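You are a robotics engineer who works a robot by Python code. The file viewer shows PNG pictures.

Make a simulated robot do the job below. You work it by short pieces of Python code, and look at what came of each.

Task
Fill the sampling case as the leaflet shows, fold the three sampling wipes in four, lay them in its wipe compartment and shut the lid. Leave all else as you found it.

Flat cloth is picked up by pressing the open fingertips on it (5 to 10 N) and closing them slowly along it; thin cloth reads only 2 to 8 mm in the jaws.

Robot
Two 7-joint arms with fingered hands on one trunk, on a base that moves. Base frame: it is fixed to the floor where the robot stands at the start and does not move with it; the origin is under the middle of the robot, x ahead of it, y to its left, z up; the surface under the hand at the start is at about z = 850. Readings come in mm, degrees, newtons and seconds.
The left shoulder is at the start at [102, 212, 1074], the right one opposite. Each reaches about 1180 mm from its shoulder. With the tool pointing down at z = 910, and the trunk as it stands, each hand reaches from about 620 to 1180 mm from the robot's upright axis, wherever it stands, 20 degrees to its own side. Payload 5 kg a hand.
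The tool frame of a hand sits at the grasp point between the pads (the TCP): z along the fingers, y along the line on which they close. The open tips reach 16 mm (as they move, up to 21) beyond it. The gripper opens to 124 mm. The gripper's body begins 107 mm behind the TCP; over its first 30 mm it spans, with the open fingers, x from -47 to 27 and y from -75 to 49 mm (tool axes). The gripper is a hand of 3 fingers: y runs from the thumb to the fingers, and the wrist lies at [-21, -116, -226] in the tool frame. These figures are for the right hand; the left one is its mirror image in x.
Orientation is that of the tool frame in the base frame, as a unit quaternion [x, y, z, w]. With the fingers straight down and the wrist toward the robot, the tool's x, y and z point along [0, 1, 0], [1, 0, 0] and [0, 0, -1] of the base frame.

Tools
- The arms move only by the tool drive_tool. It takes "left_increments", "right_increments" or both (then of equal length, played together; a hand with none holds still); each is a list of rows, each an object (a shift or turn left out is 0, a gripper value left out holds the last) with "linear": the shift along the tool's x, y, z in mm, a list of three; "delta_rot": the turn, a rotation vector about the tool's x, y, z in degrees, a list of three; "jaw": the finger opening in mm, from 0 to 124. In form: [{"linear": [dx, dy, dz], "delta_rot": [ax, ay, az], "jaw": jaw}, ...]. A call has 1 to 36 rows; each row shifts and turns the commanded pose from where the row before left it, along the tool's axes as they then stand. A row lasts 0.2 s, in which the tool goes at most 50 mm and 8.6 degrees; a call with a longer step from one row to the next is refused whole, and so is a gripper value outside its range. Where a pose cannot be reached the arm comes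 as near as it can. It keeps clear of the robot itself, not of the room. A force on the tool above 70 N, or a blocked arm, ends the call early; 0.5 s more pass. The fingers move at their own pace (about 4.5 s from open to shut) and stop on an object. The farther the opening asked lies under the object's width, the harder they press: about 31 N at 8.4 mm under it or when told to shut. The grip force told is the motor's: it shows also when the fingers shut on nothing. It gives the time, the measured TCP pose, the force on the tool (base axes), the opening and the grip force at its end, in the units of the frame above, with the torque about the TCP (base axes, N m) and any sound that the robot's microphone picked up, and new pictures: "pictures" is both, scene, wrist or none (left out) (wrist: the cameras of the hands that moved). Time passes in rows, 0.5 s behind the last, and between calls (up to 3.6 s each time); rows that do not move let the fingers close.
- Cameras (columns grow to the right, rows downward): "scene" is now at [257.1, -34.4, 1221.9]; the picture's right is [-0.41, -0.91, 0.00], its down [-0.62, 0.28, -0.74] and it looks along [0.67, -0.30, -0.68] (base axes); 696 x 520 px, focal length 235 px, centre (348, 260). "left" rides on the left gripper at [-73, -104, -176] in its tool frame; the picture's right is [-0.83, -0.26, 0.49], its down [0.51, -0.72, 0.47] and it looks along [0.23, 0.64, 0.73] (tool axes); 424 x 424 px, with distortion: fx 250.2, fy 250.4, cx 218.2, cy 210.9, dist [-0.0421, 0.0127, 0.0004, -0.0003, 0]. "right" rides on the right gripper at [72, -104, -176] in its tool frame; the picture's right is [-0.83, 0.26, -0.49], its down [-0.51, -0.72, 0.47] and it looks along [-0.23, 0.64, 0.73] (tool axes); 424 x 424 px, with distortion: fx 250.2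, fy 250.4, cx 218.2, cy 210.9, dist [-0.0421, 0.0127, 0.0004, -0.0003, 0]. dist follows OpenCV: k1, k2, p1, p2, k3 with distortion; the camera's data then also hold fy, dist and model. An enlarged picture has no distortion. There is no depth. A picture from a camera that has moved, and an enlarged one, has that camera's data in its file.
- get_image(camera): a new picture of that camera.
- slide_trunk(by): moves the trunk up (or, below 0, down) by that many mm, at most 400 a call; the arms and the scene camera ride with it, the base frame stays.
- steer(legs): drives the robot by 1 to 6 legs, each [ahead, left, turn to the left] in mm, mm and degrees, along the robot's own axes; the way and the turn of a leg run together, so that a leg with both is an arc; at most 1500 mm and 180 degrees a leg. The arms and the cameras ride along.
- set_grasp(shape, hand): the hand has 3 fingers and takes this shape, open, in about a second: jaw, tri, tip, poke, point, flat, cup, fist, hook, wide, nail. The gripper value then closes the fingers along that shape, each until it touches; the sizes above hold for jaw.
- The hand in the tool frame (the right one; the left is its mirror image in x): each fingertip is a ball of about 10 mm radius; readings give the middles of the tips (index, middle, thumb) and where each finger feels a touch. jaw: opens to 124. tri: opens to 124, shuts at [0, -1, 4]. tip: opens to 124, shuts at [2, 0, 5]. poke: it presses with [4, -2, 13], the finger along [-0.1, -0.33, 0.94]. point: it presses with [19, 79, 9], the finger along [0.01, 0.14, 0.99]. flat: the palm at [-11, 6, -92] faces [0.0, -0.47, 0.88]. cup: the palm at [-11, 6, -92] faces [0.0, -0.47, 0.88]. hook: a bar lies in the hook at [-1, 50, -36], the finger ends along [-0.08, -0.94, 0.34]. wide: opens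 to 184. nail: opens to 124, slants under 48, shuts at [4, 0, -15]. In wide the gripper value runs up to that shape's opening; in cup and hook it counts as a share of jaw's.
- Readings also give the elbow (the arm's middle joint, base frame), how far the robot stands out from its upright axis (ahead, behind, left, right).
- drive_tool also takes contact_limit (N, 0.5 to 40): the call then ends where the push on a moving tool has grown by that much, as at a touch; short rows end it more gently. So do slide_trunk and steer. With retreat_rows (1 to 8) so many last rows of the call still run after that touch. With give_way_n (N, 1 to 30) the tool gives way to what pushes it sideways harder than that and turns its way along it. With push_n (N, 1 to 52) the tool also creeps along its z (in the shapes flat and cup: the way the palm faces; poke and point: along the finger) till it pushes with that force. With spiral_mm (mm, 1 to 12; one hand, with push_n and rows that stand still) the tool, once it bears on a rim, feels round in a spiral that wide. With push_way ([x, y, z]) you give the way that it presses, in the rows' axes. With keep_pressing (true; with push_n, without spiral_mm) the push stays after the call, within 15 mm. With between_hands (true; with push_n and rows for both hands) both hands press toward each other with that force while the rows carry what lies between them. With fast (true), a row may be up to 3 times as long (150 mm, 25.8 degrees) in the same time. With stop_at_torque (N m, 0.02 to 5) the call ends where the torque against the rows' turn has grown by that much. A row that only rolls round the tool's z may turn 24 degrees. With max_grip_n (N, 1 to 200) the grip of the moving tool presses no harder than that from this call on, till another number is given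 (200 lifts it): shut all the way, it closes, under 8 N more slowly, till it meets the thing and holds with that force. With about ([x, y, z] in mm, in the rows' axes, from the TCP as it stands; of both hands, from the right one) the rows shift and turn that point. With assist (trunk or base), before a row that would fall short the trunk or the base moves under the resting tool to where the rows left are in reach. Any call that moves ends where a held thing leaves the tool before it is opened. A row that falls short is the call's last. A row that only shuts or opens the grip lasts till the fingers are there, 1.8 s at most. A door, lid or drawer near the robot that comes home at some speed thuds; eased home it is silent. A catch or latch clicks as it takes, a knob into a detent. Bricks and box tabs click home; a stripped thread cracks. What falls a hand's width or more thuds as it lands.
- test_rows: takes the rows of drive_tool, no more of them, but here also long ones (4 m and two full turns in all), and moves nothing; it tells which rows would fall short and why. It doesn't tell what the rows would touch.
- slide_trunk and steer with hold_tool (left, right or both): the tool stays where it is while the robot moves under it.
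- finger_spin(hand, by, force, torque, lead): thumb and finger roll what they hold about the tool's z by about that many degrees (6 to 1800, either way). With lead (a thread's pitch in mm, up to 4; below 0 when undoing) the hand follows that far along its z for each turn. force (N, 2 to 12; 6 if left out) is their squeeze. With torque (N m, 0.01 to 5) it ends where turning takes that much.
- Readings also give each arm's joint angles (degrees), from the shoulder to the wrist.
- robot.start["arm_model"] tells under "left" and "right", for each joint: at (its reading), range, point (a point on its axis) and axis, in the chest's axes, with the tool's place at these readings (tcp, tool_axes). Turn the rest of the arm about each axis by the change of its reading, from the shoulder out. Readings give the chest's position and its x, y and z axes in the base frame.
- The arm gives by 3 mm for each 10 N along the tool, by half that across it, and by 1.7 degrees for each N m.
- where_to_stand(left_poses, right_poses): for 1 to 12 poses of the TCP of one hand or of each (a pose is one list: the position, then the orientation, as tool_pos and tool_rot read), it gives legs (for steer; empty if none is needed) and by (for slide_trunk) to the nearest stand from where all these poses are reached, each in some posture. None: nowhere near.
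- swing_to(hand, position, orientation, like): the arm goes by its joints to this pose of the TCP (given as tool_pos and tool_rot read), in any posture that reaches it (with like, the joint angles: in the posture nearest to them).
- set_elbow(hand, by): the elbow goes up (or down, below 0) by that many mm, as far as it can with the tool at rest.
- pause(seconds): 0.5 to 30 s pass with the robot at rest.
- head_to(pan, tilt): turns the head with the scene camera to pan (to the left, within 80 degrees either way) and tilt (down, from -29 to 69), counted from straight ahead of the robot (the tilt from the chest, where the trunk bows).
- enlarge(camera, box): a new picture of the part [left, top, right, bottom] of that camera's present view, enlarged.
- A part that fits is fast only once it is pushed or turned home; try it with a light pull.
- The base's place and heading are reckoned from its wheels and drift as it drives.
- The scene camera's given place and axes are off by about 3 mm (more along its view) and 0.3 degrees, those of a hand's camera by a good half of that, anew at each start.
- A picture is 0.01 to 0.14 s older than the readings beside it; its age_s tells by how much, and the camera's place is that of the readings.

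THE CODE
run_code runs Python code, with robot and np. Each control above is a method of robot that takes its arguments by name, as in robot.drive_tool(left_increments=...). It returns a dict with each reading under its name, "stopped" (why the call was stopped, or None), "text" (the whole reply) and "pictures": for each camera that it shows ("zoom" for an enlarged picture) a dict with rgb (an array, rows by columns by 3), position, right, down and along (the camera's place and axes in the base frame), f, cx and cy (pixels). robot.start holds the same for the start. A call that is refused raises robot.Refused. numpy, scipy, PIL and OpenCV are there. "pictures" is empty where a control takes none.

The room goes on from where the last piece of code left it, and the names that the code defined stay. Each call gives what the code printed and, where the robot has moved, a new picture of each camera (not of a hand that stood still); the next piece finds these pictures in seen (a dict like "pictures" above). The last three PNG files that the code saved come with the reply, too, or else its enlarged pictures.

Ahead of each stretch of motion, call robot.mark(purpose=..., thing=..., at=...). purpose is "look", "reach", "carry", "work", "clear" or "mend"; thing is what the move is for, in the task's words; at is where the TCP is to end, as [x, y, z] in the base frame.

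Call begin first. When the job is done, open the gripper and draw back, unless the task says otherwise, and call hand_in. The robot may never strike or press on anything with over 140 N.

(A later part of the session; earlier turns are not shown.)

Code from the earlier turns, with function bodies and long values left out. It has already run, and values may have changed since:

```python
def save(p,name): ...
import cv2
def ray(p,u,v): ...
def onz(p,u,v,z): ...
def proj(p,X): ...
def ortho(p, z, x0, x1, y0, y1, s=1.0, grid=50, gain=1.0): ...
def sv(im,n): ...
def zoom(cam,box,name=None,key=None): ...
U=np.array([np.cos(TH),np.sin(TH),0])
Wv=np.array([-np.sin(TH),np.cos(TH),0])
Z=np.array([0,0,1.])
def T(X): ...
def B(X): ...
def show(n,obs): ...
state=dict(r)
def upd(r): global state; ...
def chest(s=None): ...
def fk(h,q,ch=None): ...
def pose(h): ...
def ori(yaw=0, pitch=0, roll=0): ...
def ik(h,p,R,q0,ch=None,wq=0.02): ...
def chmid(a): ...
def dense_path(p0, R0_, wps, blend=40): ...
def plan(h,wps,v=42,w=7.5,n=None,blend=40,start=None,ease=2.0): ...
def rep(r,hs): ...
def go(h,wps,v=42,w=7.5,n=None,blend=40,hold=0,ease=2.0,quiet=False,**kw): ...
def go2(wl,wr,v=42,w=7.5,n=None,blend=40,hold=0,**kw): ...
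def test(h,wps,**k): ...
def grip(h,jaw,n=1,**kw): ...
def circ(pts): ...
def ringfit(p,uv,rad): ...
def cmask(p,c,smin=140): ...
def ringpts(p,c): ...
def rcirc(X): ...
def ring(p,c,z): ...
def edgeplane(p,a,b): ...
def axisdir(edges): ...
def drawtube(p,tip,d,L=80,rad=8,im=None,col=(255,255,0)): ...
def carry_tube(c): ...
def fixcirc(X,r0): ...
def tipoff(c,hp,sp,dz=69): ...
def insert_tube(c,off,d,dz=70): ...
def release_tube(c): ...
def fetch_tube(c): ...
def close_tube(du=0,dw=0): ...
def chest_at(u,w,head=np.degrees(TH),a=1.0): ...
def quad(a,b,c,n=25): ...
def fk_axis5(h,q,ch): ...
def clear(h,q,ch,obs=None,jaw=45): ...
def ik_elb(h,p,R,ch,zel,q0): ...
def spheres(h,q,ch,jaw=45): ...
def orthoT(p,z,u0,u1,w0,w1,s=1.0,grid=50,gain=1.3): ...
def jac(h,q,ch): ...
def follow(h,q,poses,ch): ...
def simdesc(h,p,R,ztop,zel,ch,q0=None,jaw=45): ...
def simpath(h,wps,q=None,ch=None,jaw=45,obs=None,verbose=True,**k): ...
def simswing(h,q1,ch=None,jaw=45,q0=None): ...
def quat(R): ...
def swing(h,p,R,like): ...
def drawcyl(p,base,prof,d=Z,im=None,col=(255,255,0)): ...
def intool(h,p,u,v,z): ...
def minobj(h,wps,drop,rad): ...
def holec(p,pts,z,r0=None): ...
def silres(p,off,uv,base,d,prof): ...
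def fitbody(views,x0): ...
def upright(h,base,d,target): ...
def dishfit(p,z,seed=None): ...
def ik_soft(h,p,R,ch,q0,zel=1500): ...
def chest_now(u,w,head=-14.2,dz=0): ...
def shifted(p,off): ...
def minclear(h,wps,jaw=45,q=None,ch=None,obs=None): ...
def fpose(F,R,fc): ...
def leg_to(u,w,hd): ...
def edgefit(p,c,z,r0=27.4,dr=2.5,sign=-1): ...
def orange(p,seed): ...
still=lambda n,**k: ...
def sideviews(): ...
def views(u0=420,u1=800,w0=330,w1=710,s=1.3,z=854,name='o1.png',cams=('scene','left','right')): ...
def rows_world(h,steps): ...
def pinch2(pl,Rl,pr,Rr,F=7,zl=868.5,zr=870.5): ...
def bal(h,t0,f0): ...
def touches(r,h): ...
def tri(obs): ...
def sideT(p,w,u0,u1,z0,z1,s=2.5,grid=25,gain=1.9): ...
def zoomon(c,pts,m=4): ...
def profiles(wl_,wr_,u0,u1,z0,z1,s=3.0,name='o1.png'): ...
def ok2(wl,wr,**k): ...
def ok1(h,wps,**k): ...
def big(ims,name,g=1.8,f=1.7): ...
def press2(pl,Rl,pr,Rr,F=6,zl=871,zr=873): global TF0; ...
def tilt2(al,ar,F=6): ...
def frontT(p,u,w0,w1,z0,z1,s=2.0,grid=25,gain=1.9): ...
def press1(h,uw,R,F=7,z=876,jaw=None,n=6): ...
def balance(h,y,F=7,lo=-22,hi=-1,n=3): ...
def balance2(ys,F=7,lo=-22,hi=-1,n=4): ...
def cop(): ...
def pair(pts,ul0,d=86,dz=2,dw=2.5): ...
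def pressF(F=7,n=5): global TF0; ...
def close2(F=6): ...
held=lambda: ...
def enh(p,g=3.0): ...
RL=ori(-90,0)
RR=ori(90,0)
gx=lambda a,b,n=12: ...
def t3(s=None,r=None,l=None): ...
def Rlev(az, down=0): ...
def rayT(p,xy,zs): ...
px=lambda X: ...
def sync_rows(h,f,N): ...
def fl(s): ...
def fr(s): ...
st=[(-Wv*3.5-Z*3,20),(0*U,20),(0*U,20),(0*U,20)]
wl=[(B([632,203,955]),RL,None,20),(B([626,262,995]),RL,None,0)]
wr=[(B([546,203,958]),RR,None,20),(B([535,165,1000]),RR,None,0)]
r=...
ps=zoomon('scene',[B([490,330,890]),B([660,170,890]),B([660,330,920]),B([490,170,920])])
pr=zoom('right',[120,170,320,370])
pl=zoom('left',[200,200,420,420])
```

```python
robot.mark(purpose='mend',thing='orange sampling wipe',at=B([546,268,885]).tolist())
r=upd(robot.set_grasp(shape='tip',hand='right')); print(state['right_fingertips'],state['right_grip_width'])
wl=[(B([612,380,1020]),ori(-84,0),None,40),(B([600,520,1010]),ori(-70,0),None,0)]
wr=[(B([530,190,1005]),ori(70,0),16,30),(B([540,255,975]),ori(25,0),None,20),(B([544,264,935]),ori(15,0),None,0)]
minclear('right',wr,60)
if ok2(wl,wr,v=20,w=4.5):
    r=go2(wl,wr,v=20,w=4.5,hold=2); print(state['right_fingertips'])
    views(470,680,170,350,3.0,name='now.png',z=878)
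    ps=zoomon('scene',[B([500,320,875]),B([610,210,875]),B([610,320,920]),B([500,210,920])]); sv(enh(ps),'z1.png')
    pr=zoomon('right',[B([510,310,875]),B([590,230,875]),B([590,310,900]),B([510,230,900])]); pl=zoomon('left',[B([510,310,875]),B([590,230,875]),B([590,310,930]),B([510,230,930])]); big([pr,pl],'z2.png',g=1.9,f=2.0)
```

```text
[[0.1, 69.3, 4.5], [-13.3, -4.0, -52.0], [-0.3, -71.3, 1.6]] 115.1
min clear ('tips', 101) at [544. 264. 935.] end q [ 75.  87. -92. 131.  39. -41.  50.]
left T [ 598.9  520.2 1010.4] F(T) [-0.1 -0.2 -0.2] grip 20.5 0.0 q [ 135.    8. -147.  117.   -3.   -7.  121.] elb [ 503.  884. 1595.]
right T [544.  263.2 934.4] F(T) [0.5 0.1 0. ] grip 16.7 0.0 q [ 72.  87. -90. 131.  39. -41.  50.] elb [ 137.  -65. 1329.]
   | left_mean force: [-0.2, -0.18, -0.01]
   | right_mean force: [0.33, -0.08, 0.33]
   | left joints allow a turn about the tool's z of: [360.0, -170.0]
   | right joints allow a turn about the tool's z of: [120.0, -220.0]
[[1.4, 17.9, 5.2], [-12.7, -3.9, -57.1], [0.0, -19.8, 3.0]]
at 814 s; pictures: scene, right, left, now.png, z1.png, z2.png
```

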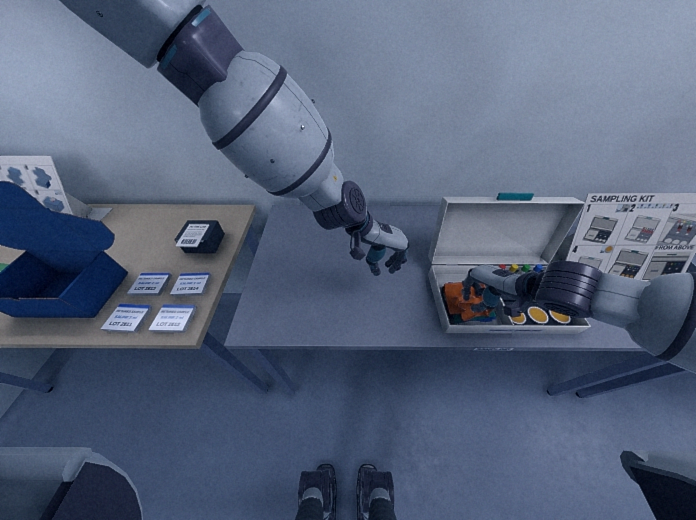

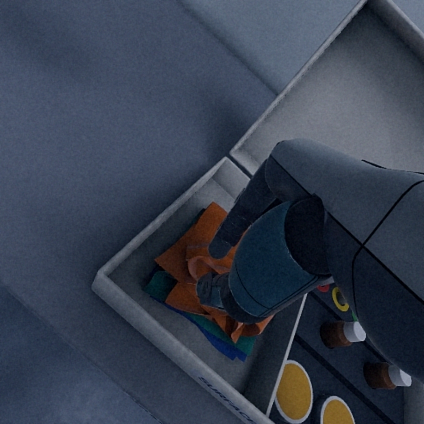

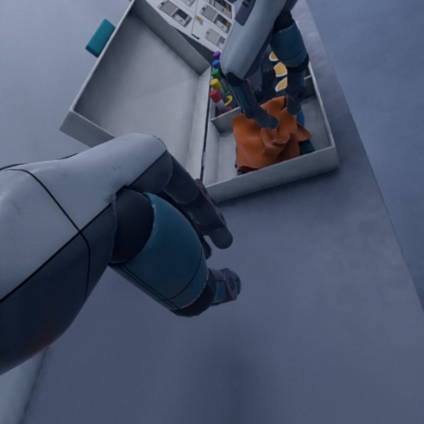

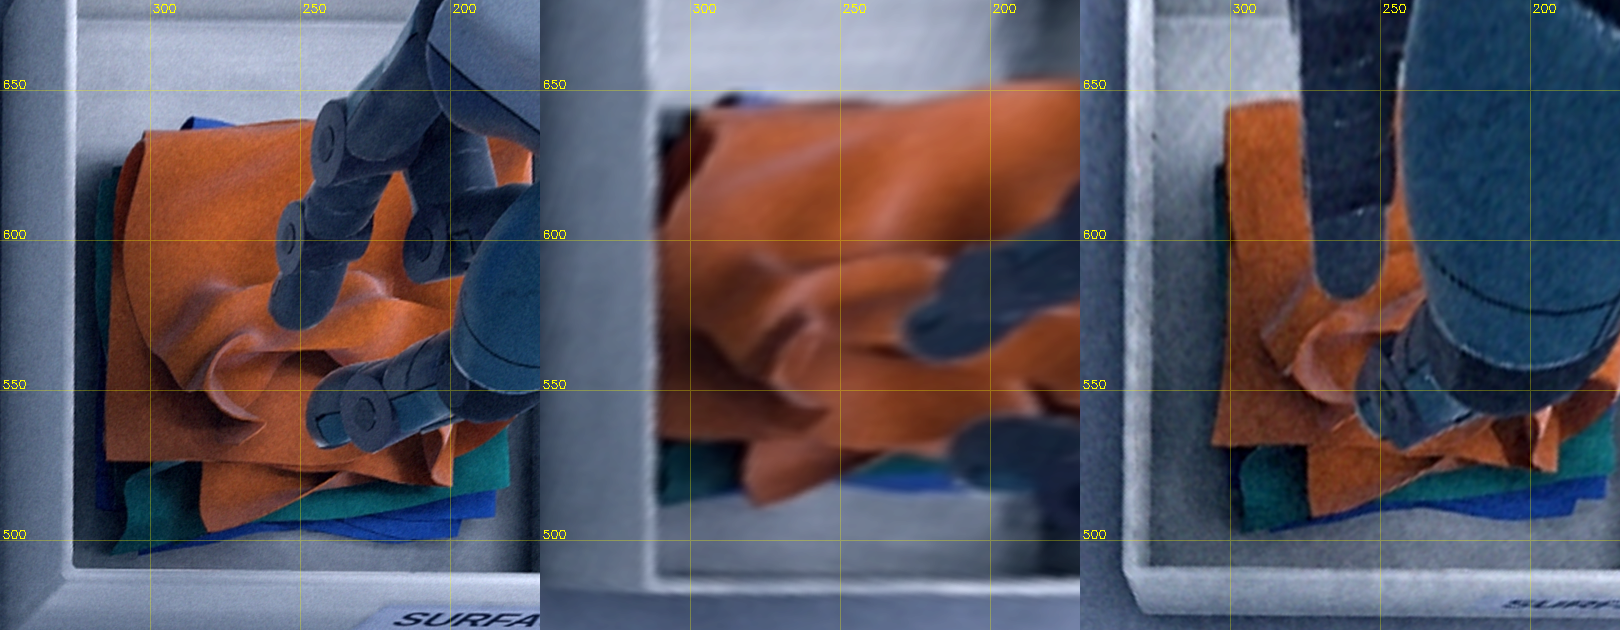

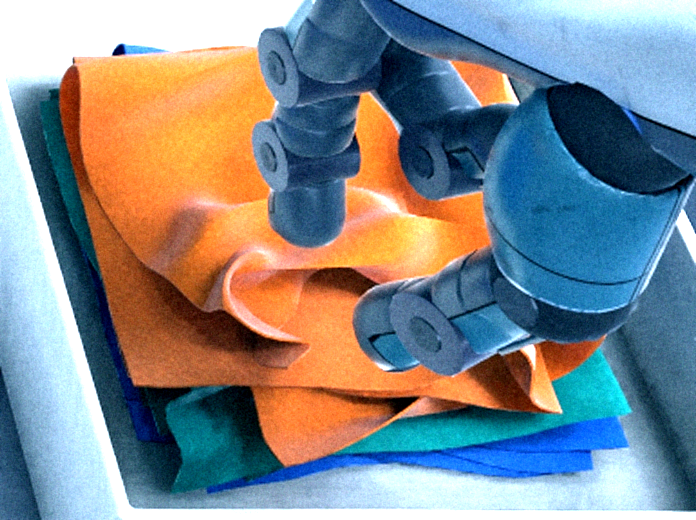

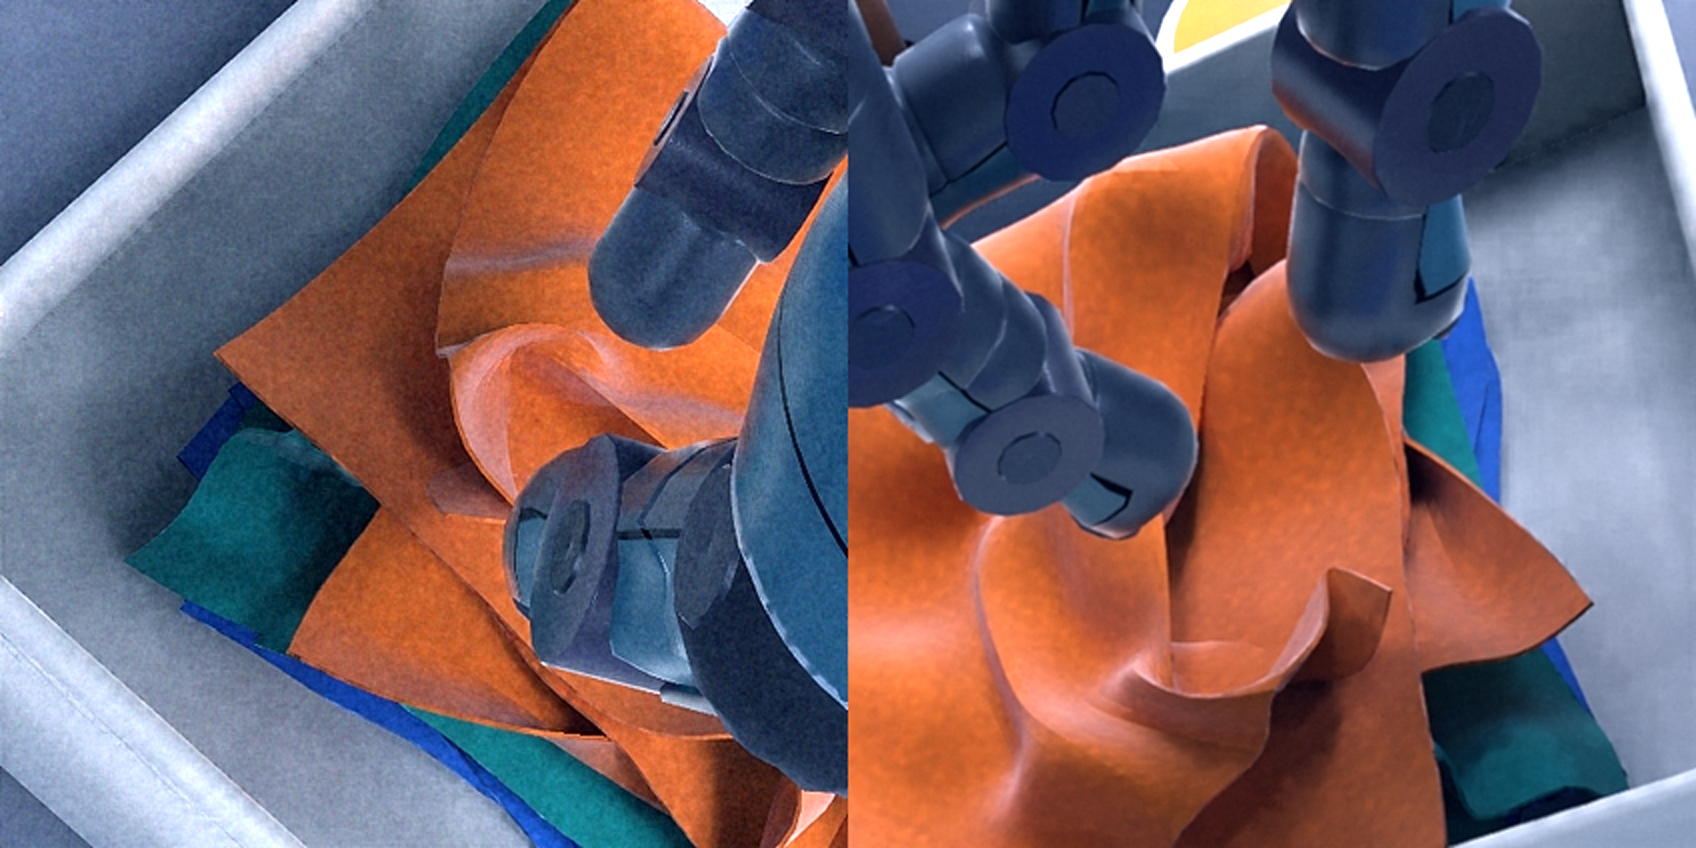

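```python
print('fold',t3((308,345),None,(1330,570)))
print('A',t3((290,368),None,(1390,590)))
print('junction',t3((226,305),(452,372),(1280,688)))
print('band mid',t3((268,333),(485,470),(1315,640)))
print('curl back',t3((250,255),(560,330),(1140,670)))
print('D',t3((135,385),(215,355),None)); print('B',t3((285,466),(290,652),(1592,602)))
print('flat near',t3((340,390),(490,595),(1405,520)))
p,R=pose('right'); tips=np.array(state['right_fingertips'])
print('index',t3((310,212),(662,280),(1130,465)),T(p+R@tips[0]).round(0)); print('thumb',t3((392,322),(572,540),(1375,288)),T(p+R@tips[2]).round(0))
```

```text
fold (array([540., 262., 882.]), [3.3, 3.3])
A (array([533., 269., 882.]), [3.0, 3.0])
junction (array([551., 280., 882.]), [3.3, 1.6, 1.8])
band mid (array([546., 266., 875.]), [4.0, 1.9, 2.1])
curl back (array([568., 270., 885.]), [3.9, 0.9, 3.0])
D (array([537., 306., 861.]), [1.8, 1.8])
B (array([510., 272., 869.]), [3.9, 1.4, 2.6])
flat near (array([529., 255., 879.]), [5.1, 1.9, 3.3])
index (array([559., 270., 921.]), [3.3, 2.6, 0.7]) [561. 269. 929.]
thumb (array([523., 261., 924.]), [2.9, 0.8, 2.5]) [525. 258. 931.]
at 814 s; pictures: none, as the robot has not moved
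```

```python
wr=[(B([543,266,915]),ori(-12,0),None,8),(B([543,266,897]),ori(-18,0),None,0)]
if ok1('right',wr): go('right',wr,v=10,w=6,hold=1)
ps=zoomon('scene',[B([500,320,875]),B([610,210,875]),B([610,320,920]),B([500,210,920])]); sv(enh(ps),'z1.png')
pr=zoomon('right',[B([510,310,875]),B([590,230,875]),B([590,310,900]),B([510,230,900])]); pl=zoomon('left',[B([510,310,875]),B([590,230,875]),B([590,310,930]),B([510,230,930])]); big([pr,pl],'z2.png',g=1.9,f=2.0)
```

```text
right T [543.7 266.5 897.2] F(T) [-0.1  0.1  0.4] grip 16.7 0.2 q [ 70.  79. -93. 133.  21. -66.  93.] elb [ 189.  -53. 1291.]
   | right joints allow a turn about the tool's z of: [90.0, -50.0]
at 816 s; pictures: scene, right, z1.png, z2.png
```

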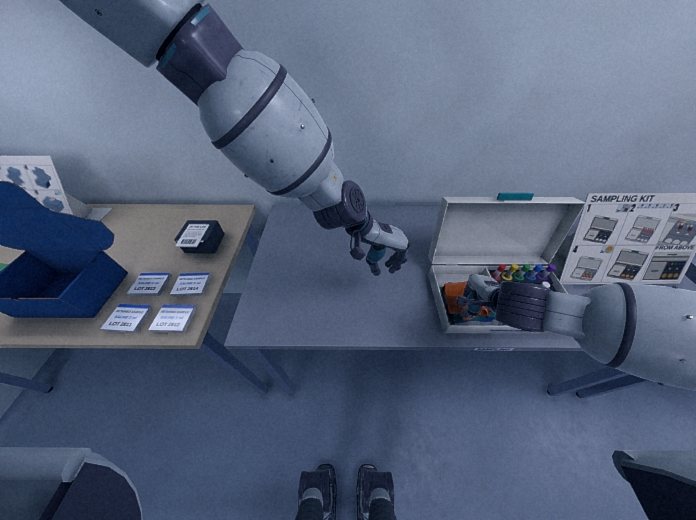

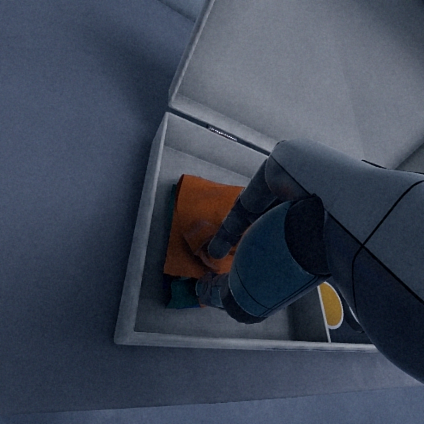

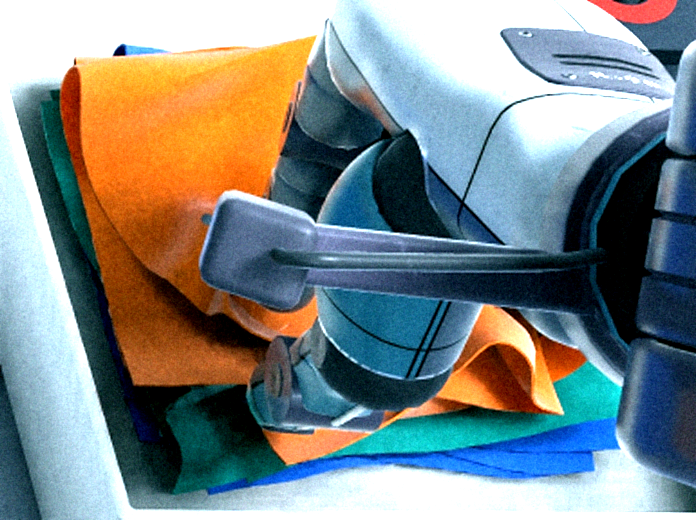

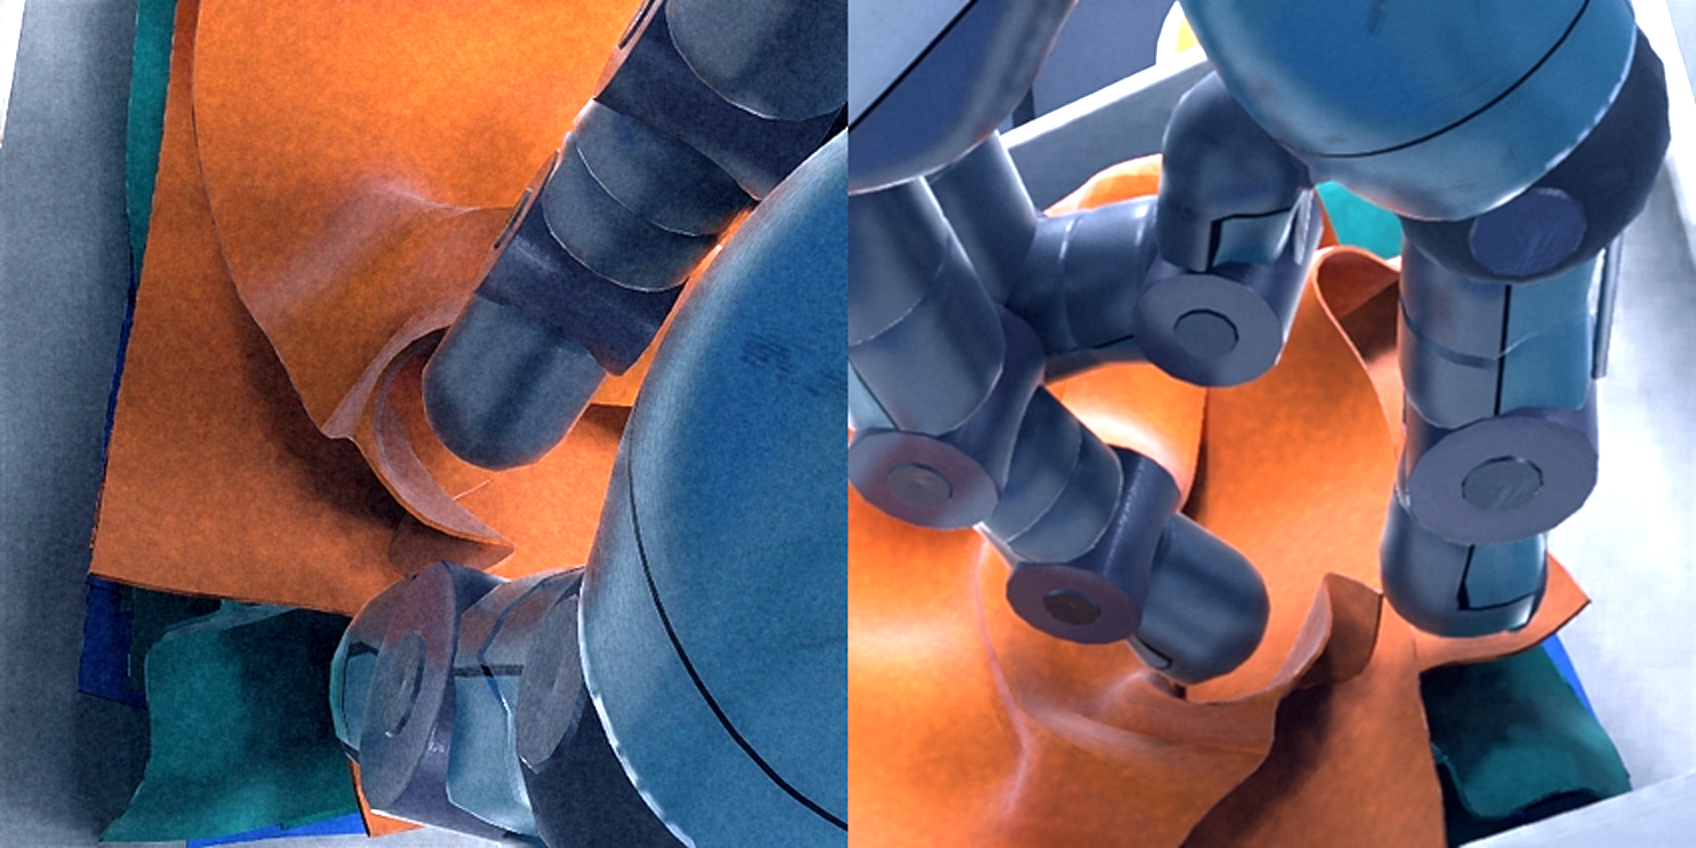

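```python
print('index',t3(None,(505,385),(1205,620)))
print('fold',t3(None,(513,547),(1327,575)))
print('A',t3(None,(487,570),(1385,595)))
print('A other',t3(None,(390,562),(1362,672)))
print('junction',t3(None,(352,440),(1280,700)))
print('kink',t3(None,(325,435),(1272,752)))
print('B',t3(None,(368,835),(1590,602)))
print('cross',t3(None,(350,613),(1421,672)))
```

```text
index (array([561., 261., 885.]), [0.9, 0.9])
fold (array([543., 256., 880.]), [0.2, 0.2])
A (array([538., 261., 879.]), [2.1, 2.1])
A other (array([542., 269., 872.]), [0.3, 0.3])
junction (array([552., 280., 883.]), [0.2, 0.2])
kink (array([556., 279., 873.]), [0.0, 0.0])
B (array([511., 271., 872.]), [0.7, 0.7])
cross (array([534., 276., 875.]), [0.2, 0.2])
at 816 s; pictures: none, as the robot has not moved
```

```python
go('right',[(B([546,268,893]),ori(-20,0),None,0)],v=8,quiet=True)
r=upd(robot.drive_tool(right_increments=[{'jaw':0.0}]+still(2),max_grip_n=15)); print(state['right_grip_force'],state['right_fingertips'],state['right_grip_width'],state['right_wrist_force'])
go('right',[(B([544,271,910]),ori(-22,0),None,0)],v=8,hold=1)
pr=zoomon('right',[B([510,310,875]),B([590,230,875]),B([590,310,900]),B([510,230,900])]); pl=zoomon('left',[B([510,310,875]),B([590,230,875]),B([590,310,930]),B([510,230,930])]); big([pr,pl],'z2.png',g=1.9,f=2.0)
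```

```text
15.5 [[4.1, 6.2, 6.3], [-13.3, -5.7, -68.7], [0.3, -10.0, 4.7]] 0.0 [0.0, -0.2, 0.6]
right T [543.9 271.  909.4] F(T) [ 0.6 -0.2  0.2] grip 0.0 14.7 q [ 70.  78. -92. 134.  22. -71.  95.] elb [ 196.  -51. 1289.]
   | right joints allow a turn about the tool's z of: [80.0, -250.0]
at 820 s; pictures: scene, right, z2.png
```

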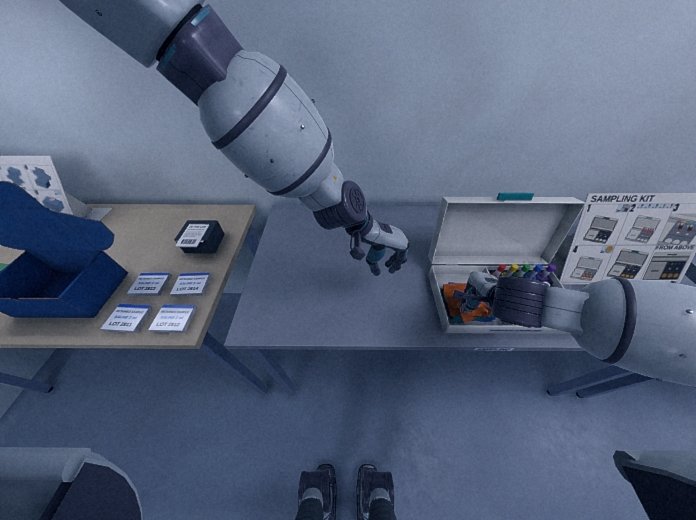

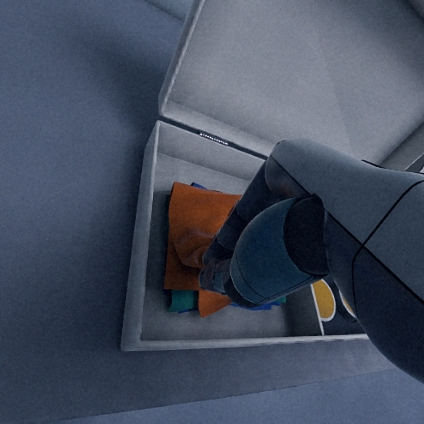

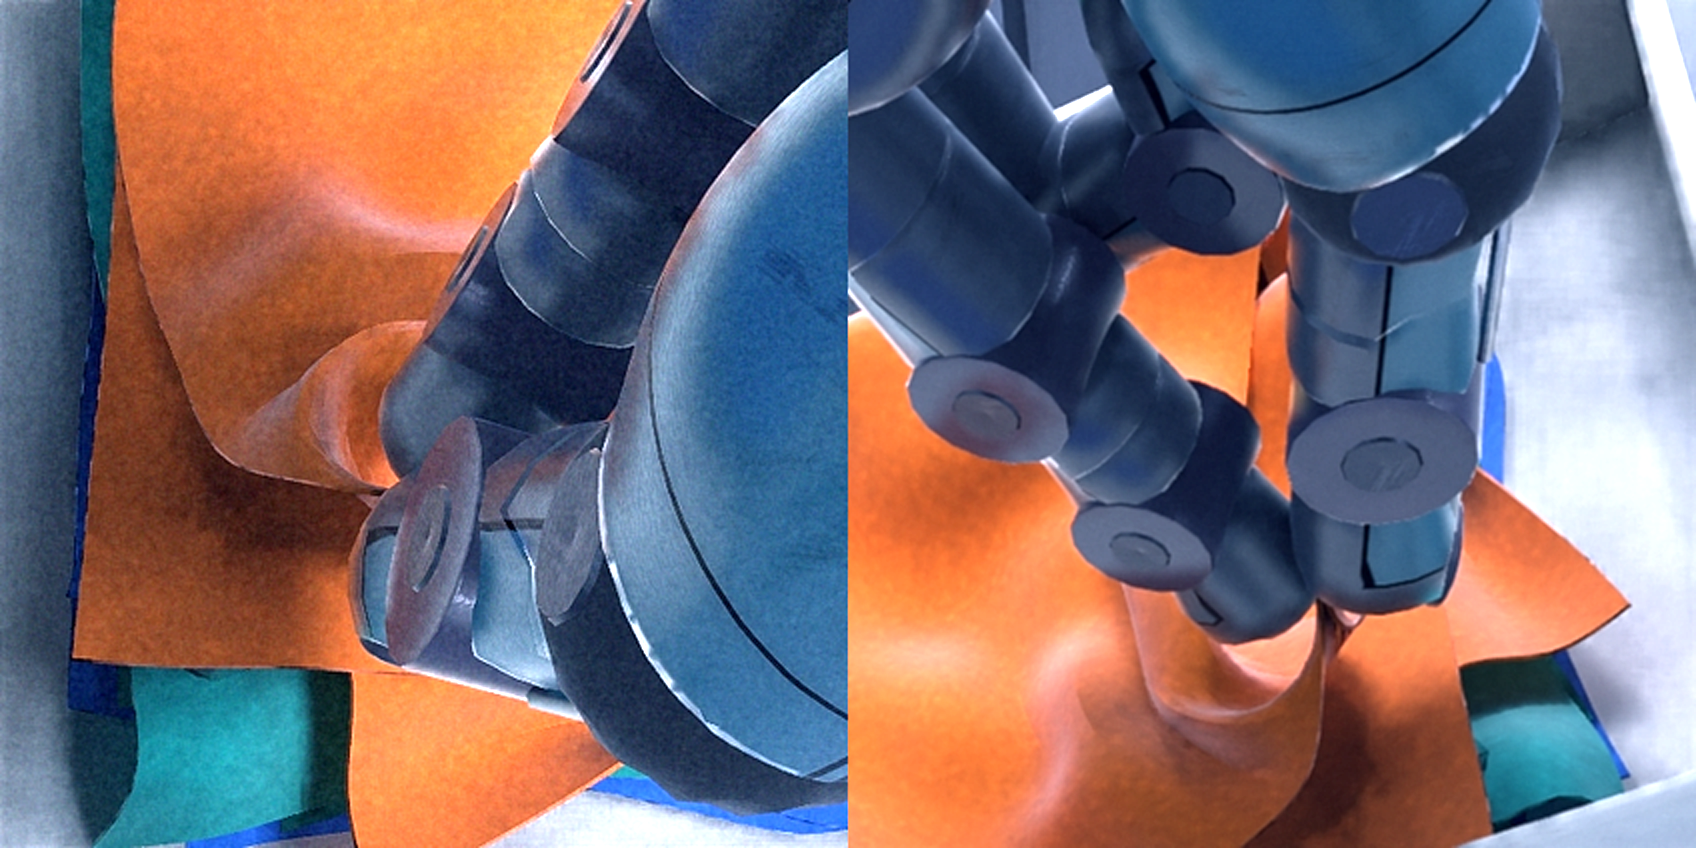

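```python
robot.mark(purpose='mend',thing='orange sampling wipe',at=B([519,298,902]).tolist())
wr=[(B([535,281,932]),ori(-35,0),None,12),(B([523,294,918]),ori(-50,0),None,8),(B([519,298,903]),ori(-55,0),None,0)]
if ok1('right',wr): go('right',wr,v=8,w=4,hold=1)
views(470,680,170,350,3.0,name='now.png',z=874)
pr=zoomon('right',[B([490,330,875]),B([640,190,875]),B([640,330,900]),B([490,190,900])]); pl=zoomon('left',[B([490,330,875]),B([640,190,875]),B([640,330,930]),B([490,190,930])]); big([pr,pl],'z2.png',g=1.9,f=2.0)
```

```text
right T [518.7 297.8 903.5] F(T) [-0.2  0.   0.6] grip 0.0 15.1 q [  68.   67.  -90.  135.   29. -101.  126.] elb [ 269.  -15. 1235.]
   | right joints allow a turn about the tool's z of: [40.0, -300.0]
at 823 s; pictures: scene, right, now.png, z2.png
```

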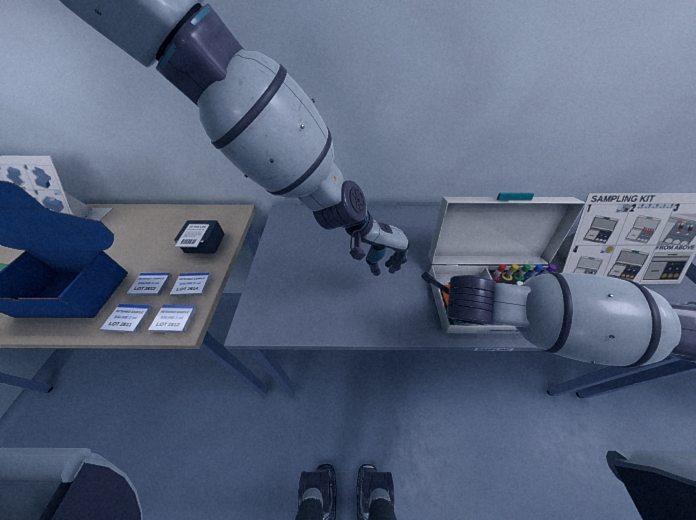

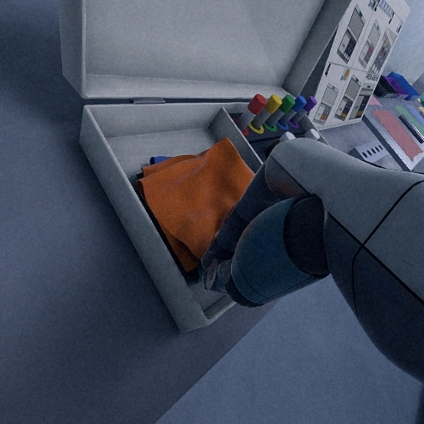

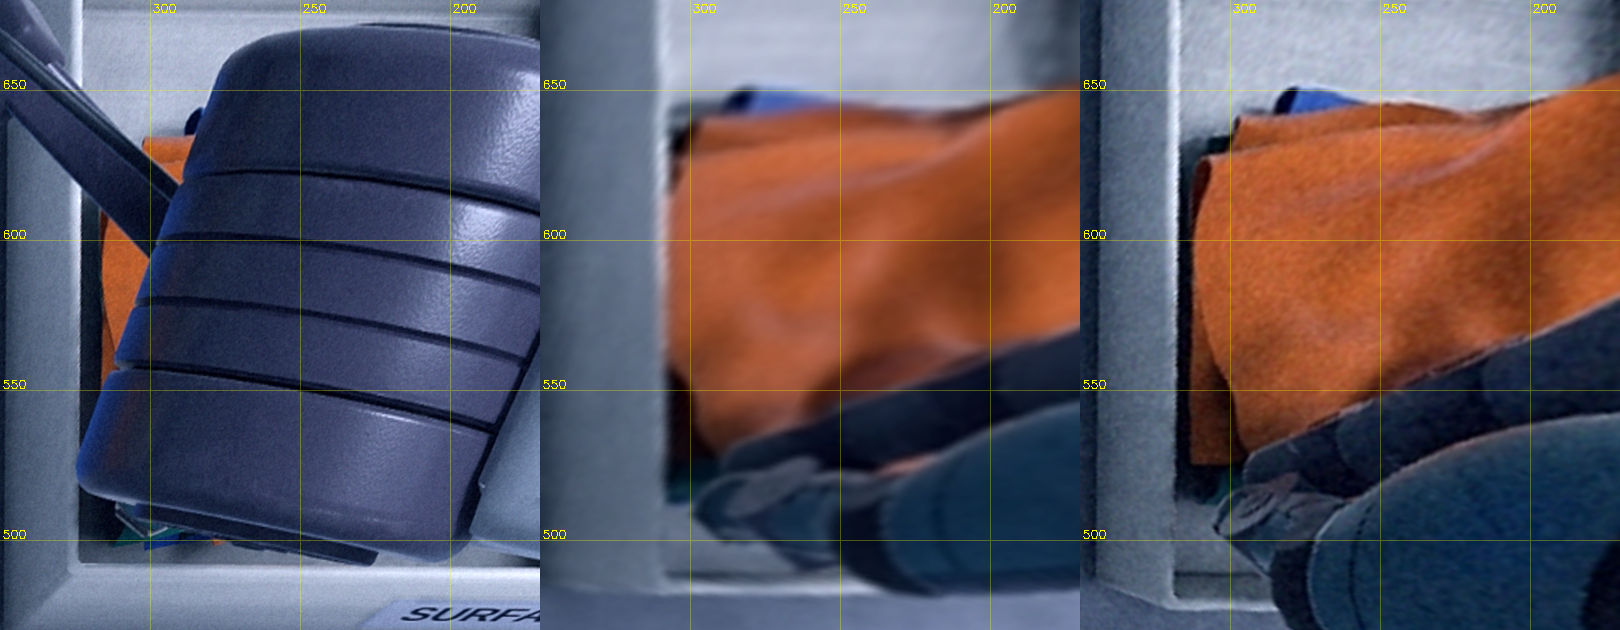

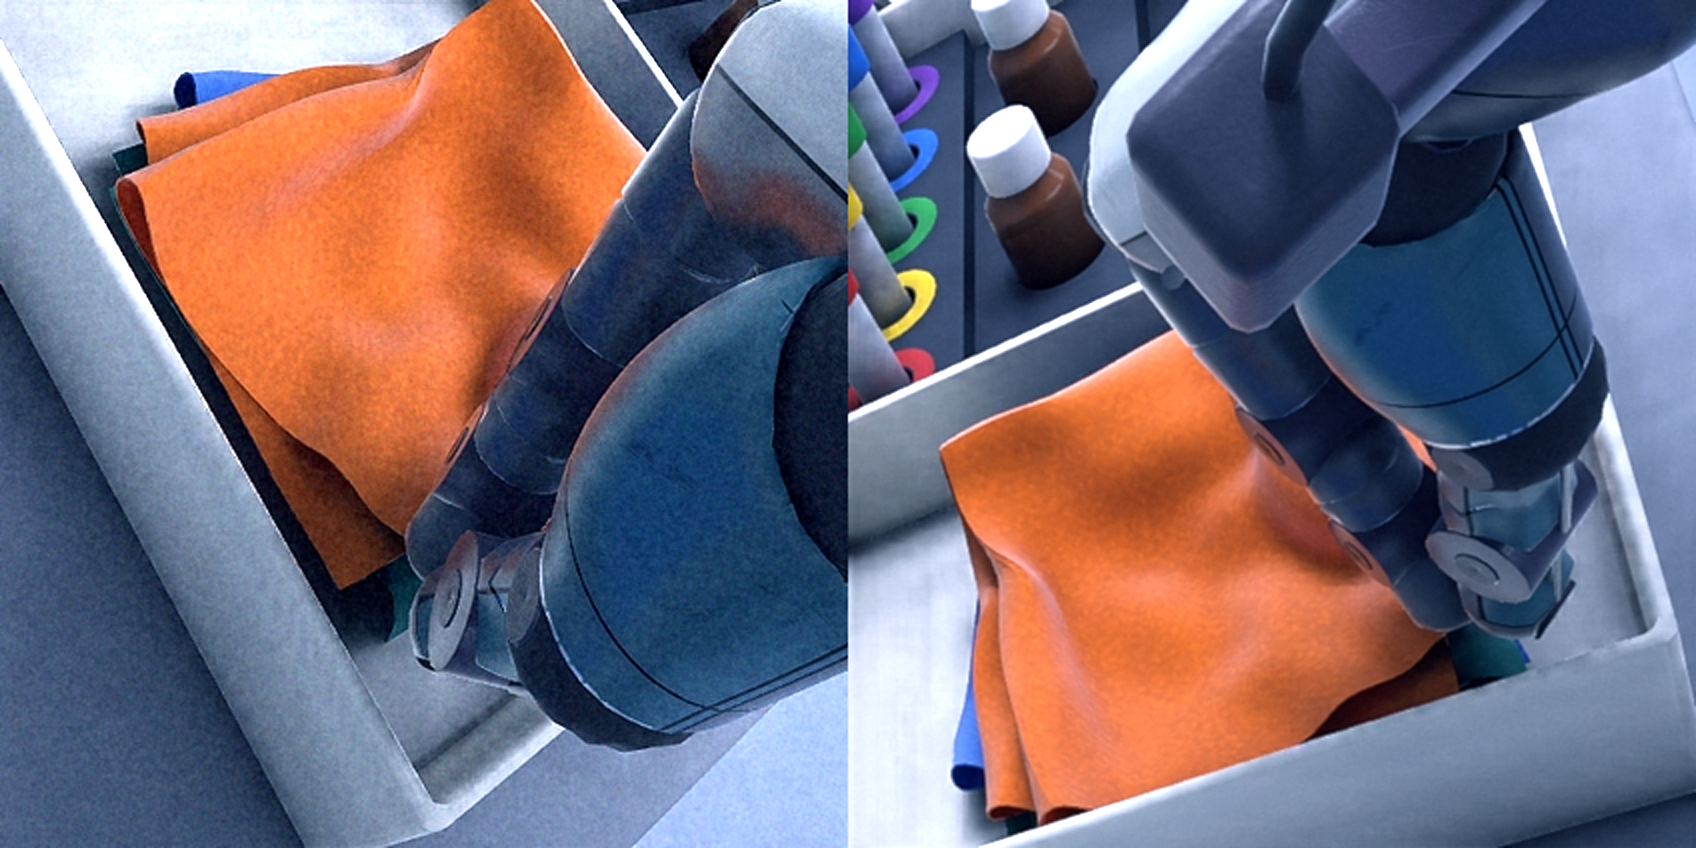

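```python
robot.mark(purpose='clear',thing='orange sampling wipe',at=B([560,230,1040]).tolist())
st=[(-Z*5,None),(0*U,16),(0*U,16),(0*U,16),(0*U,16)]
r=upd(robot.drive_tool(right_increments=rows_world('right',st))); rep(r,['right'])
wr=[(B([521,296,945]),ori(-50,0),None,25),(B([550,215,1040]),ori(10,0),60,0)]
if ok1('right',wr): go('right',wr,v=30)
views(470,680,170,350,3.0,name='now.png',z=874)
ps=zoomon('scene',[B([490,330,875]),B([660,170,875]),B([660,330,900]),B([490,170,900])]); sv(np.clip(ps['rgb']*1.9,0,255).astype(np.uint8),'z1.png')
pz=zoomon('scene',[B([760,210,1090]),B([820,65,1140]),B([820,210,1140]),B([760,65,1090])]); sv(np.clip(pz['rgb']*1.6,0,255).astype(np.uint8),'z2.png')
```

```text
right T [518.6 297.5 898.4] F(T) [0.  0.  0.3] grip 15.4 0.0 q [  68.   67.  -90.  135.   28. -101.  127.] elb [ 269.  -14. 1233.]
   | left_mean force: [-0.28, -0.25, 0.07]
   | right_mean force: [0.02, -0.03, 0.39]
   | right joints allow a turn about the tool's z of: [50.0, -300.0]
right T [ 551.7  215.3 1040.2] F(T) [ 0.3 -0.4  0.6] grip 57.4 0.1 q [ 76.  94. -79. 132.  58. -47.  40.] elb [  85.  -68. 1366.]
   | right joints allow a turn about the tool's z of: [120.0, -210.0]
at 828 s; pictures: scene, right, now.png, z1.png, z2.png
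```

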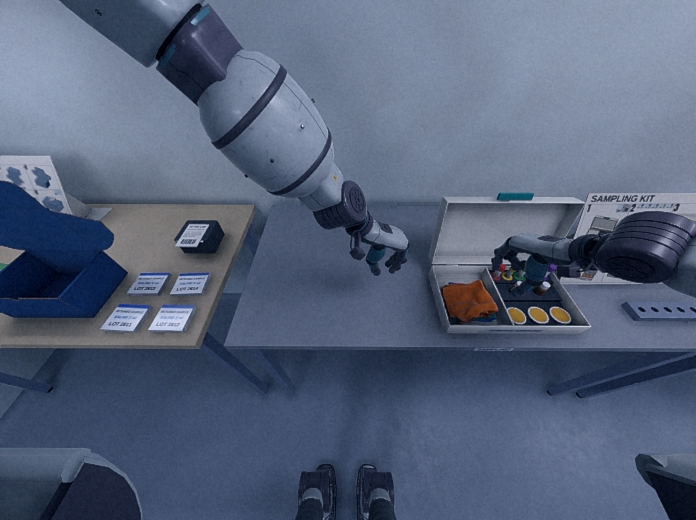

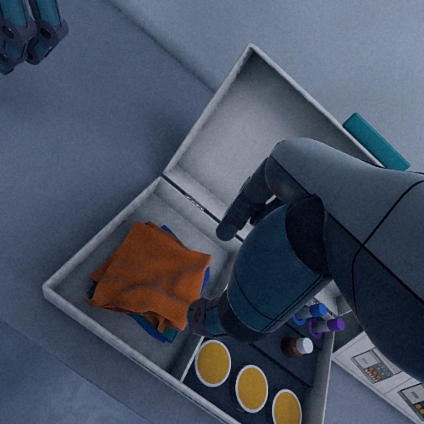

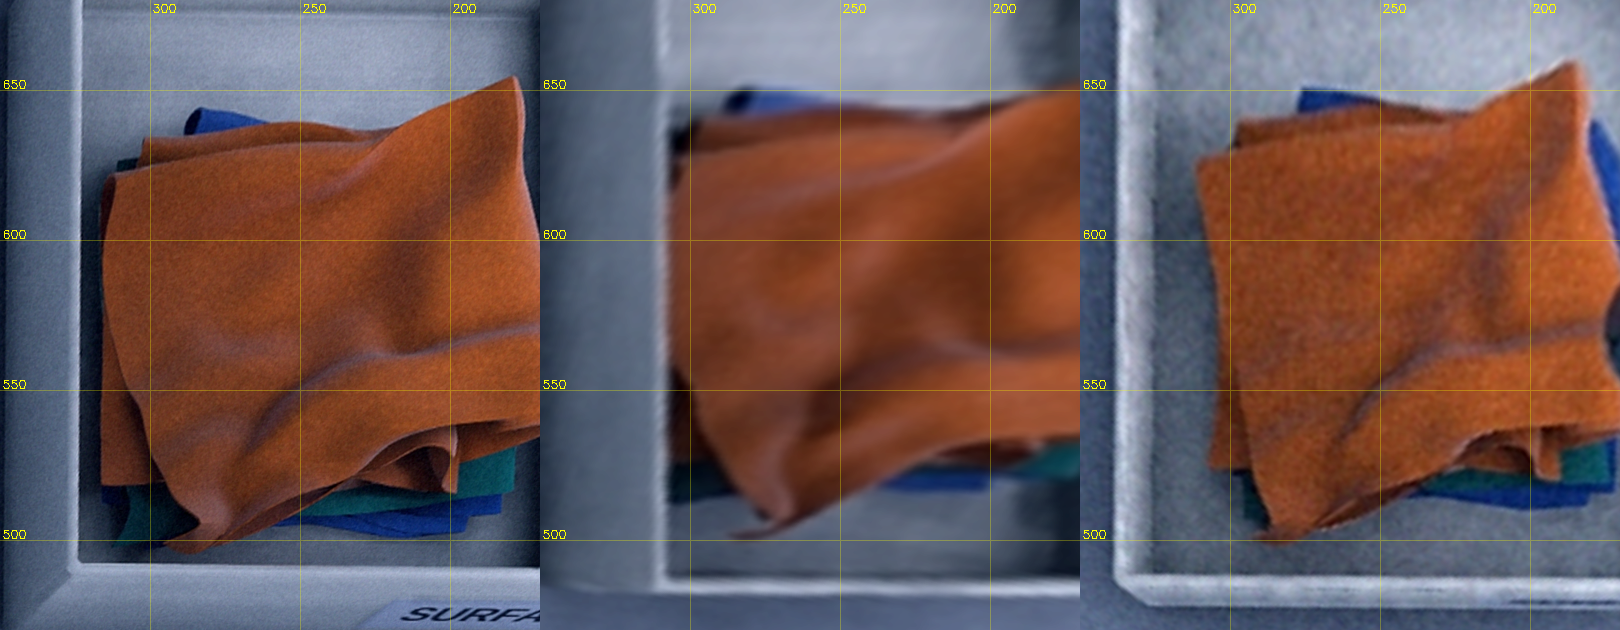

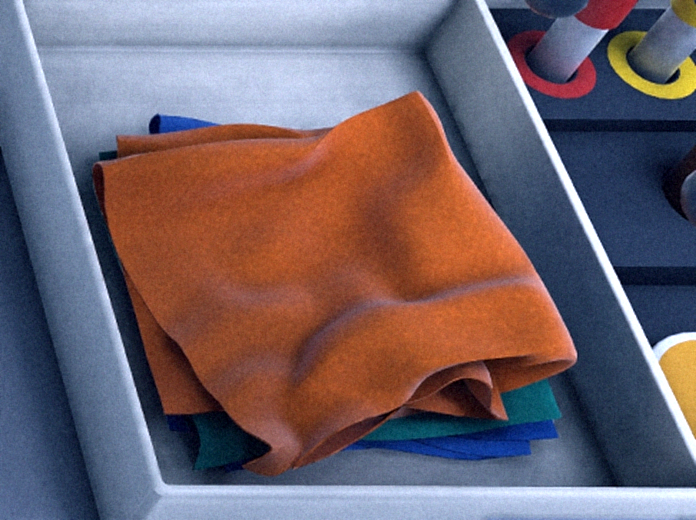

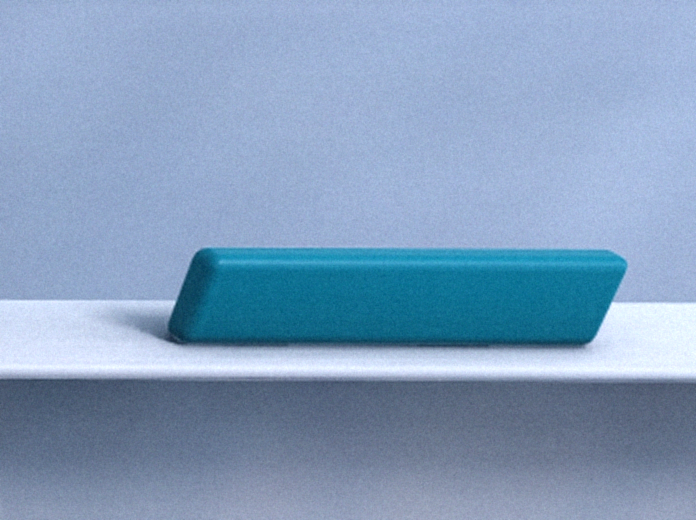

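```python
prS=zoom('right',[60,200,230,370]); plS=zoomon('left',[B([490,330,875]),B([660,170,875]),B([660,330,930]),B([490,170,930])]); big([prS,plS],'z1.png',g=1.9,f=1.8)
prH=zoom('right',[324,90,424,190]); plH=zoom('left',[60,0,150,90]); big([prH,plH],'z2.png',g=1.7,f=1.8)
psS=ps
prG=zoom('right',[140,150,260,270]); psG=zoomon('scene',[B([690,340,890]),B([720,200,915])]); sv(np.hstack([np.clip(cv2.resize(prG['rgb'],(520,520))*1.8,0,255).astype(np.uint8),np.clip(psG['rgb']*1.5,0,255).astype(np.uint8)]),'z3.png')
```

```text
at 828 s; pictures: z1.png, z2.png, z3.png
```

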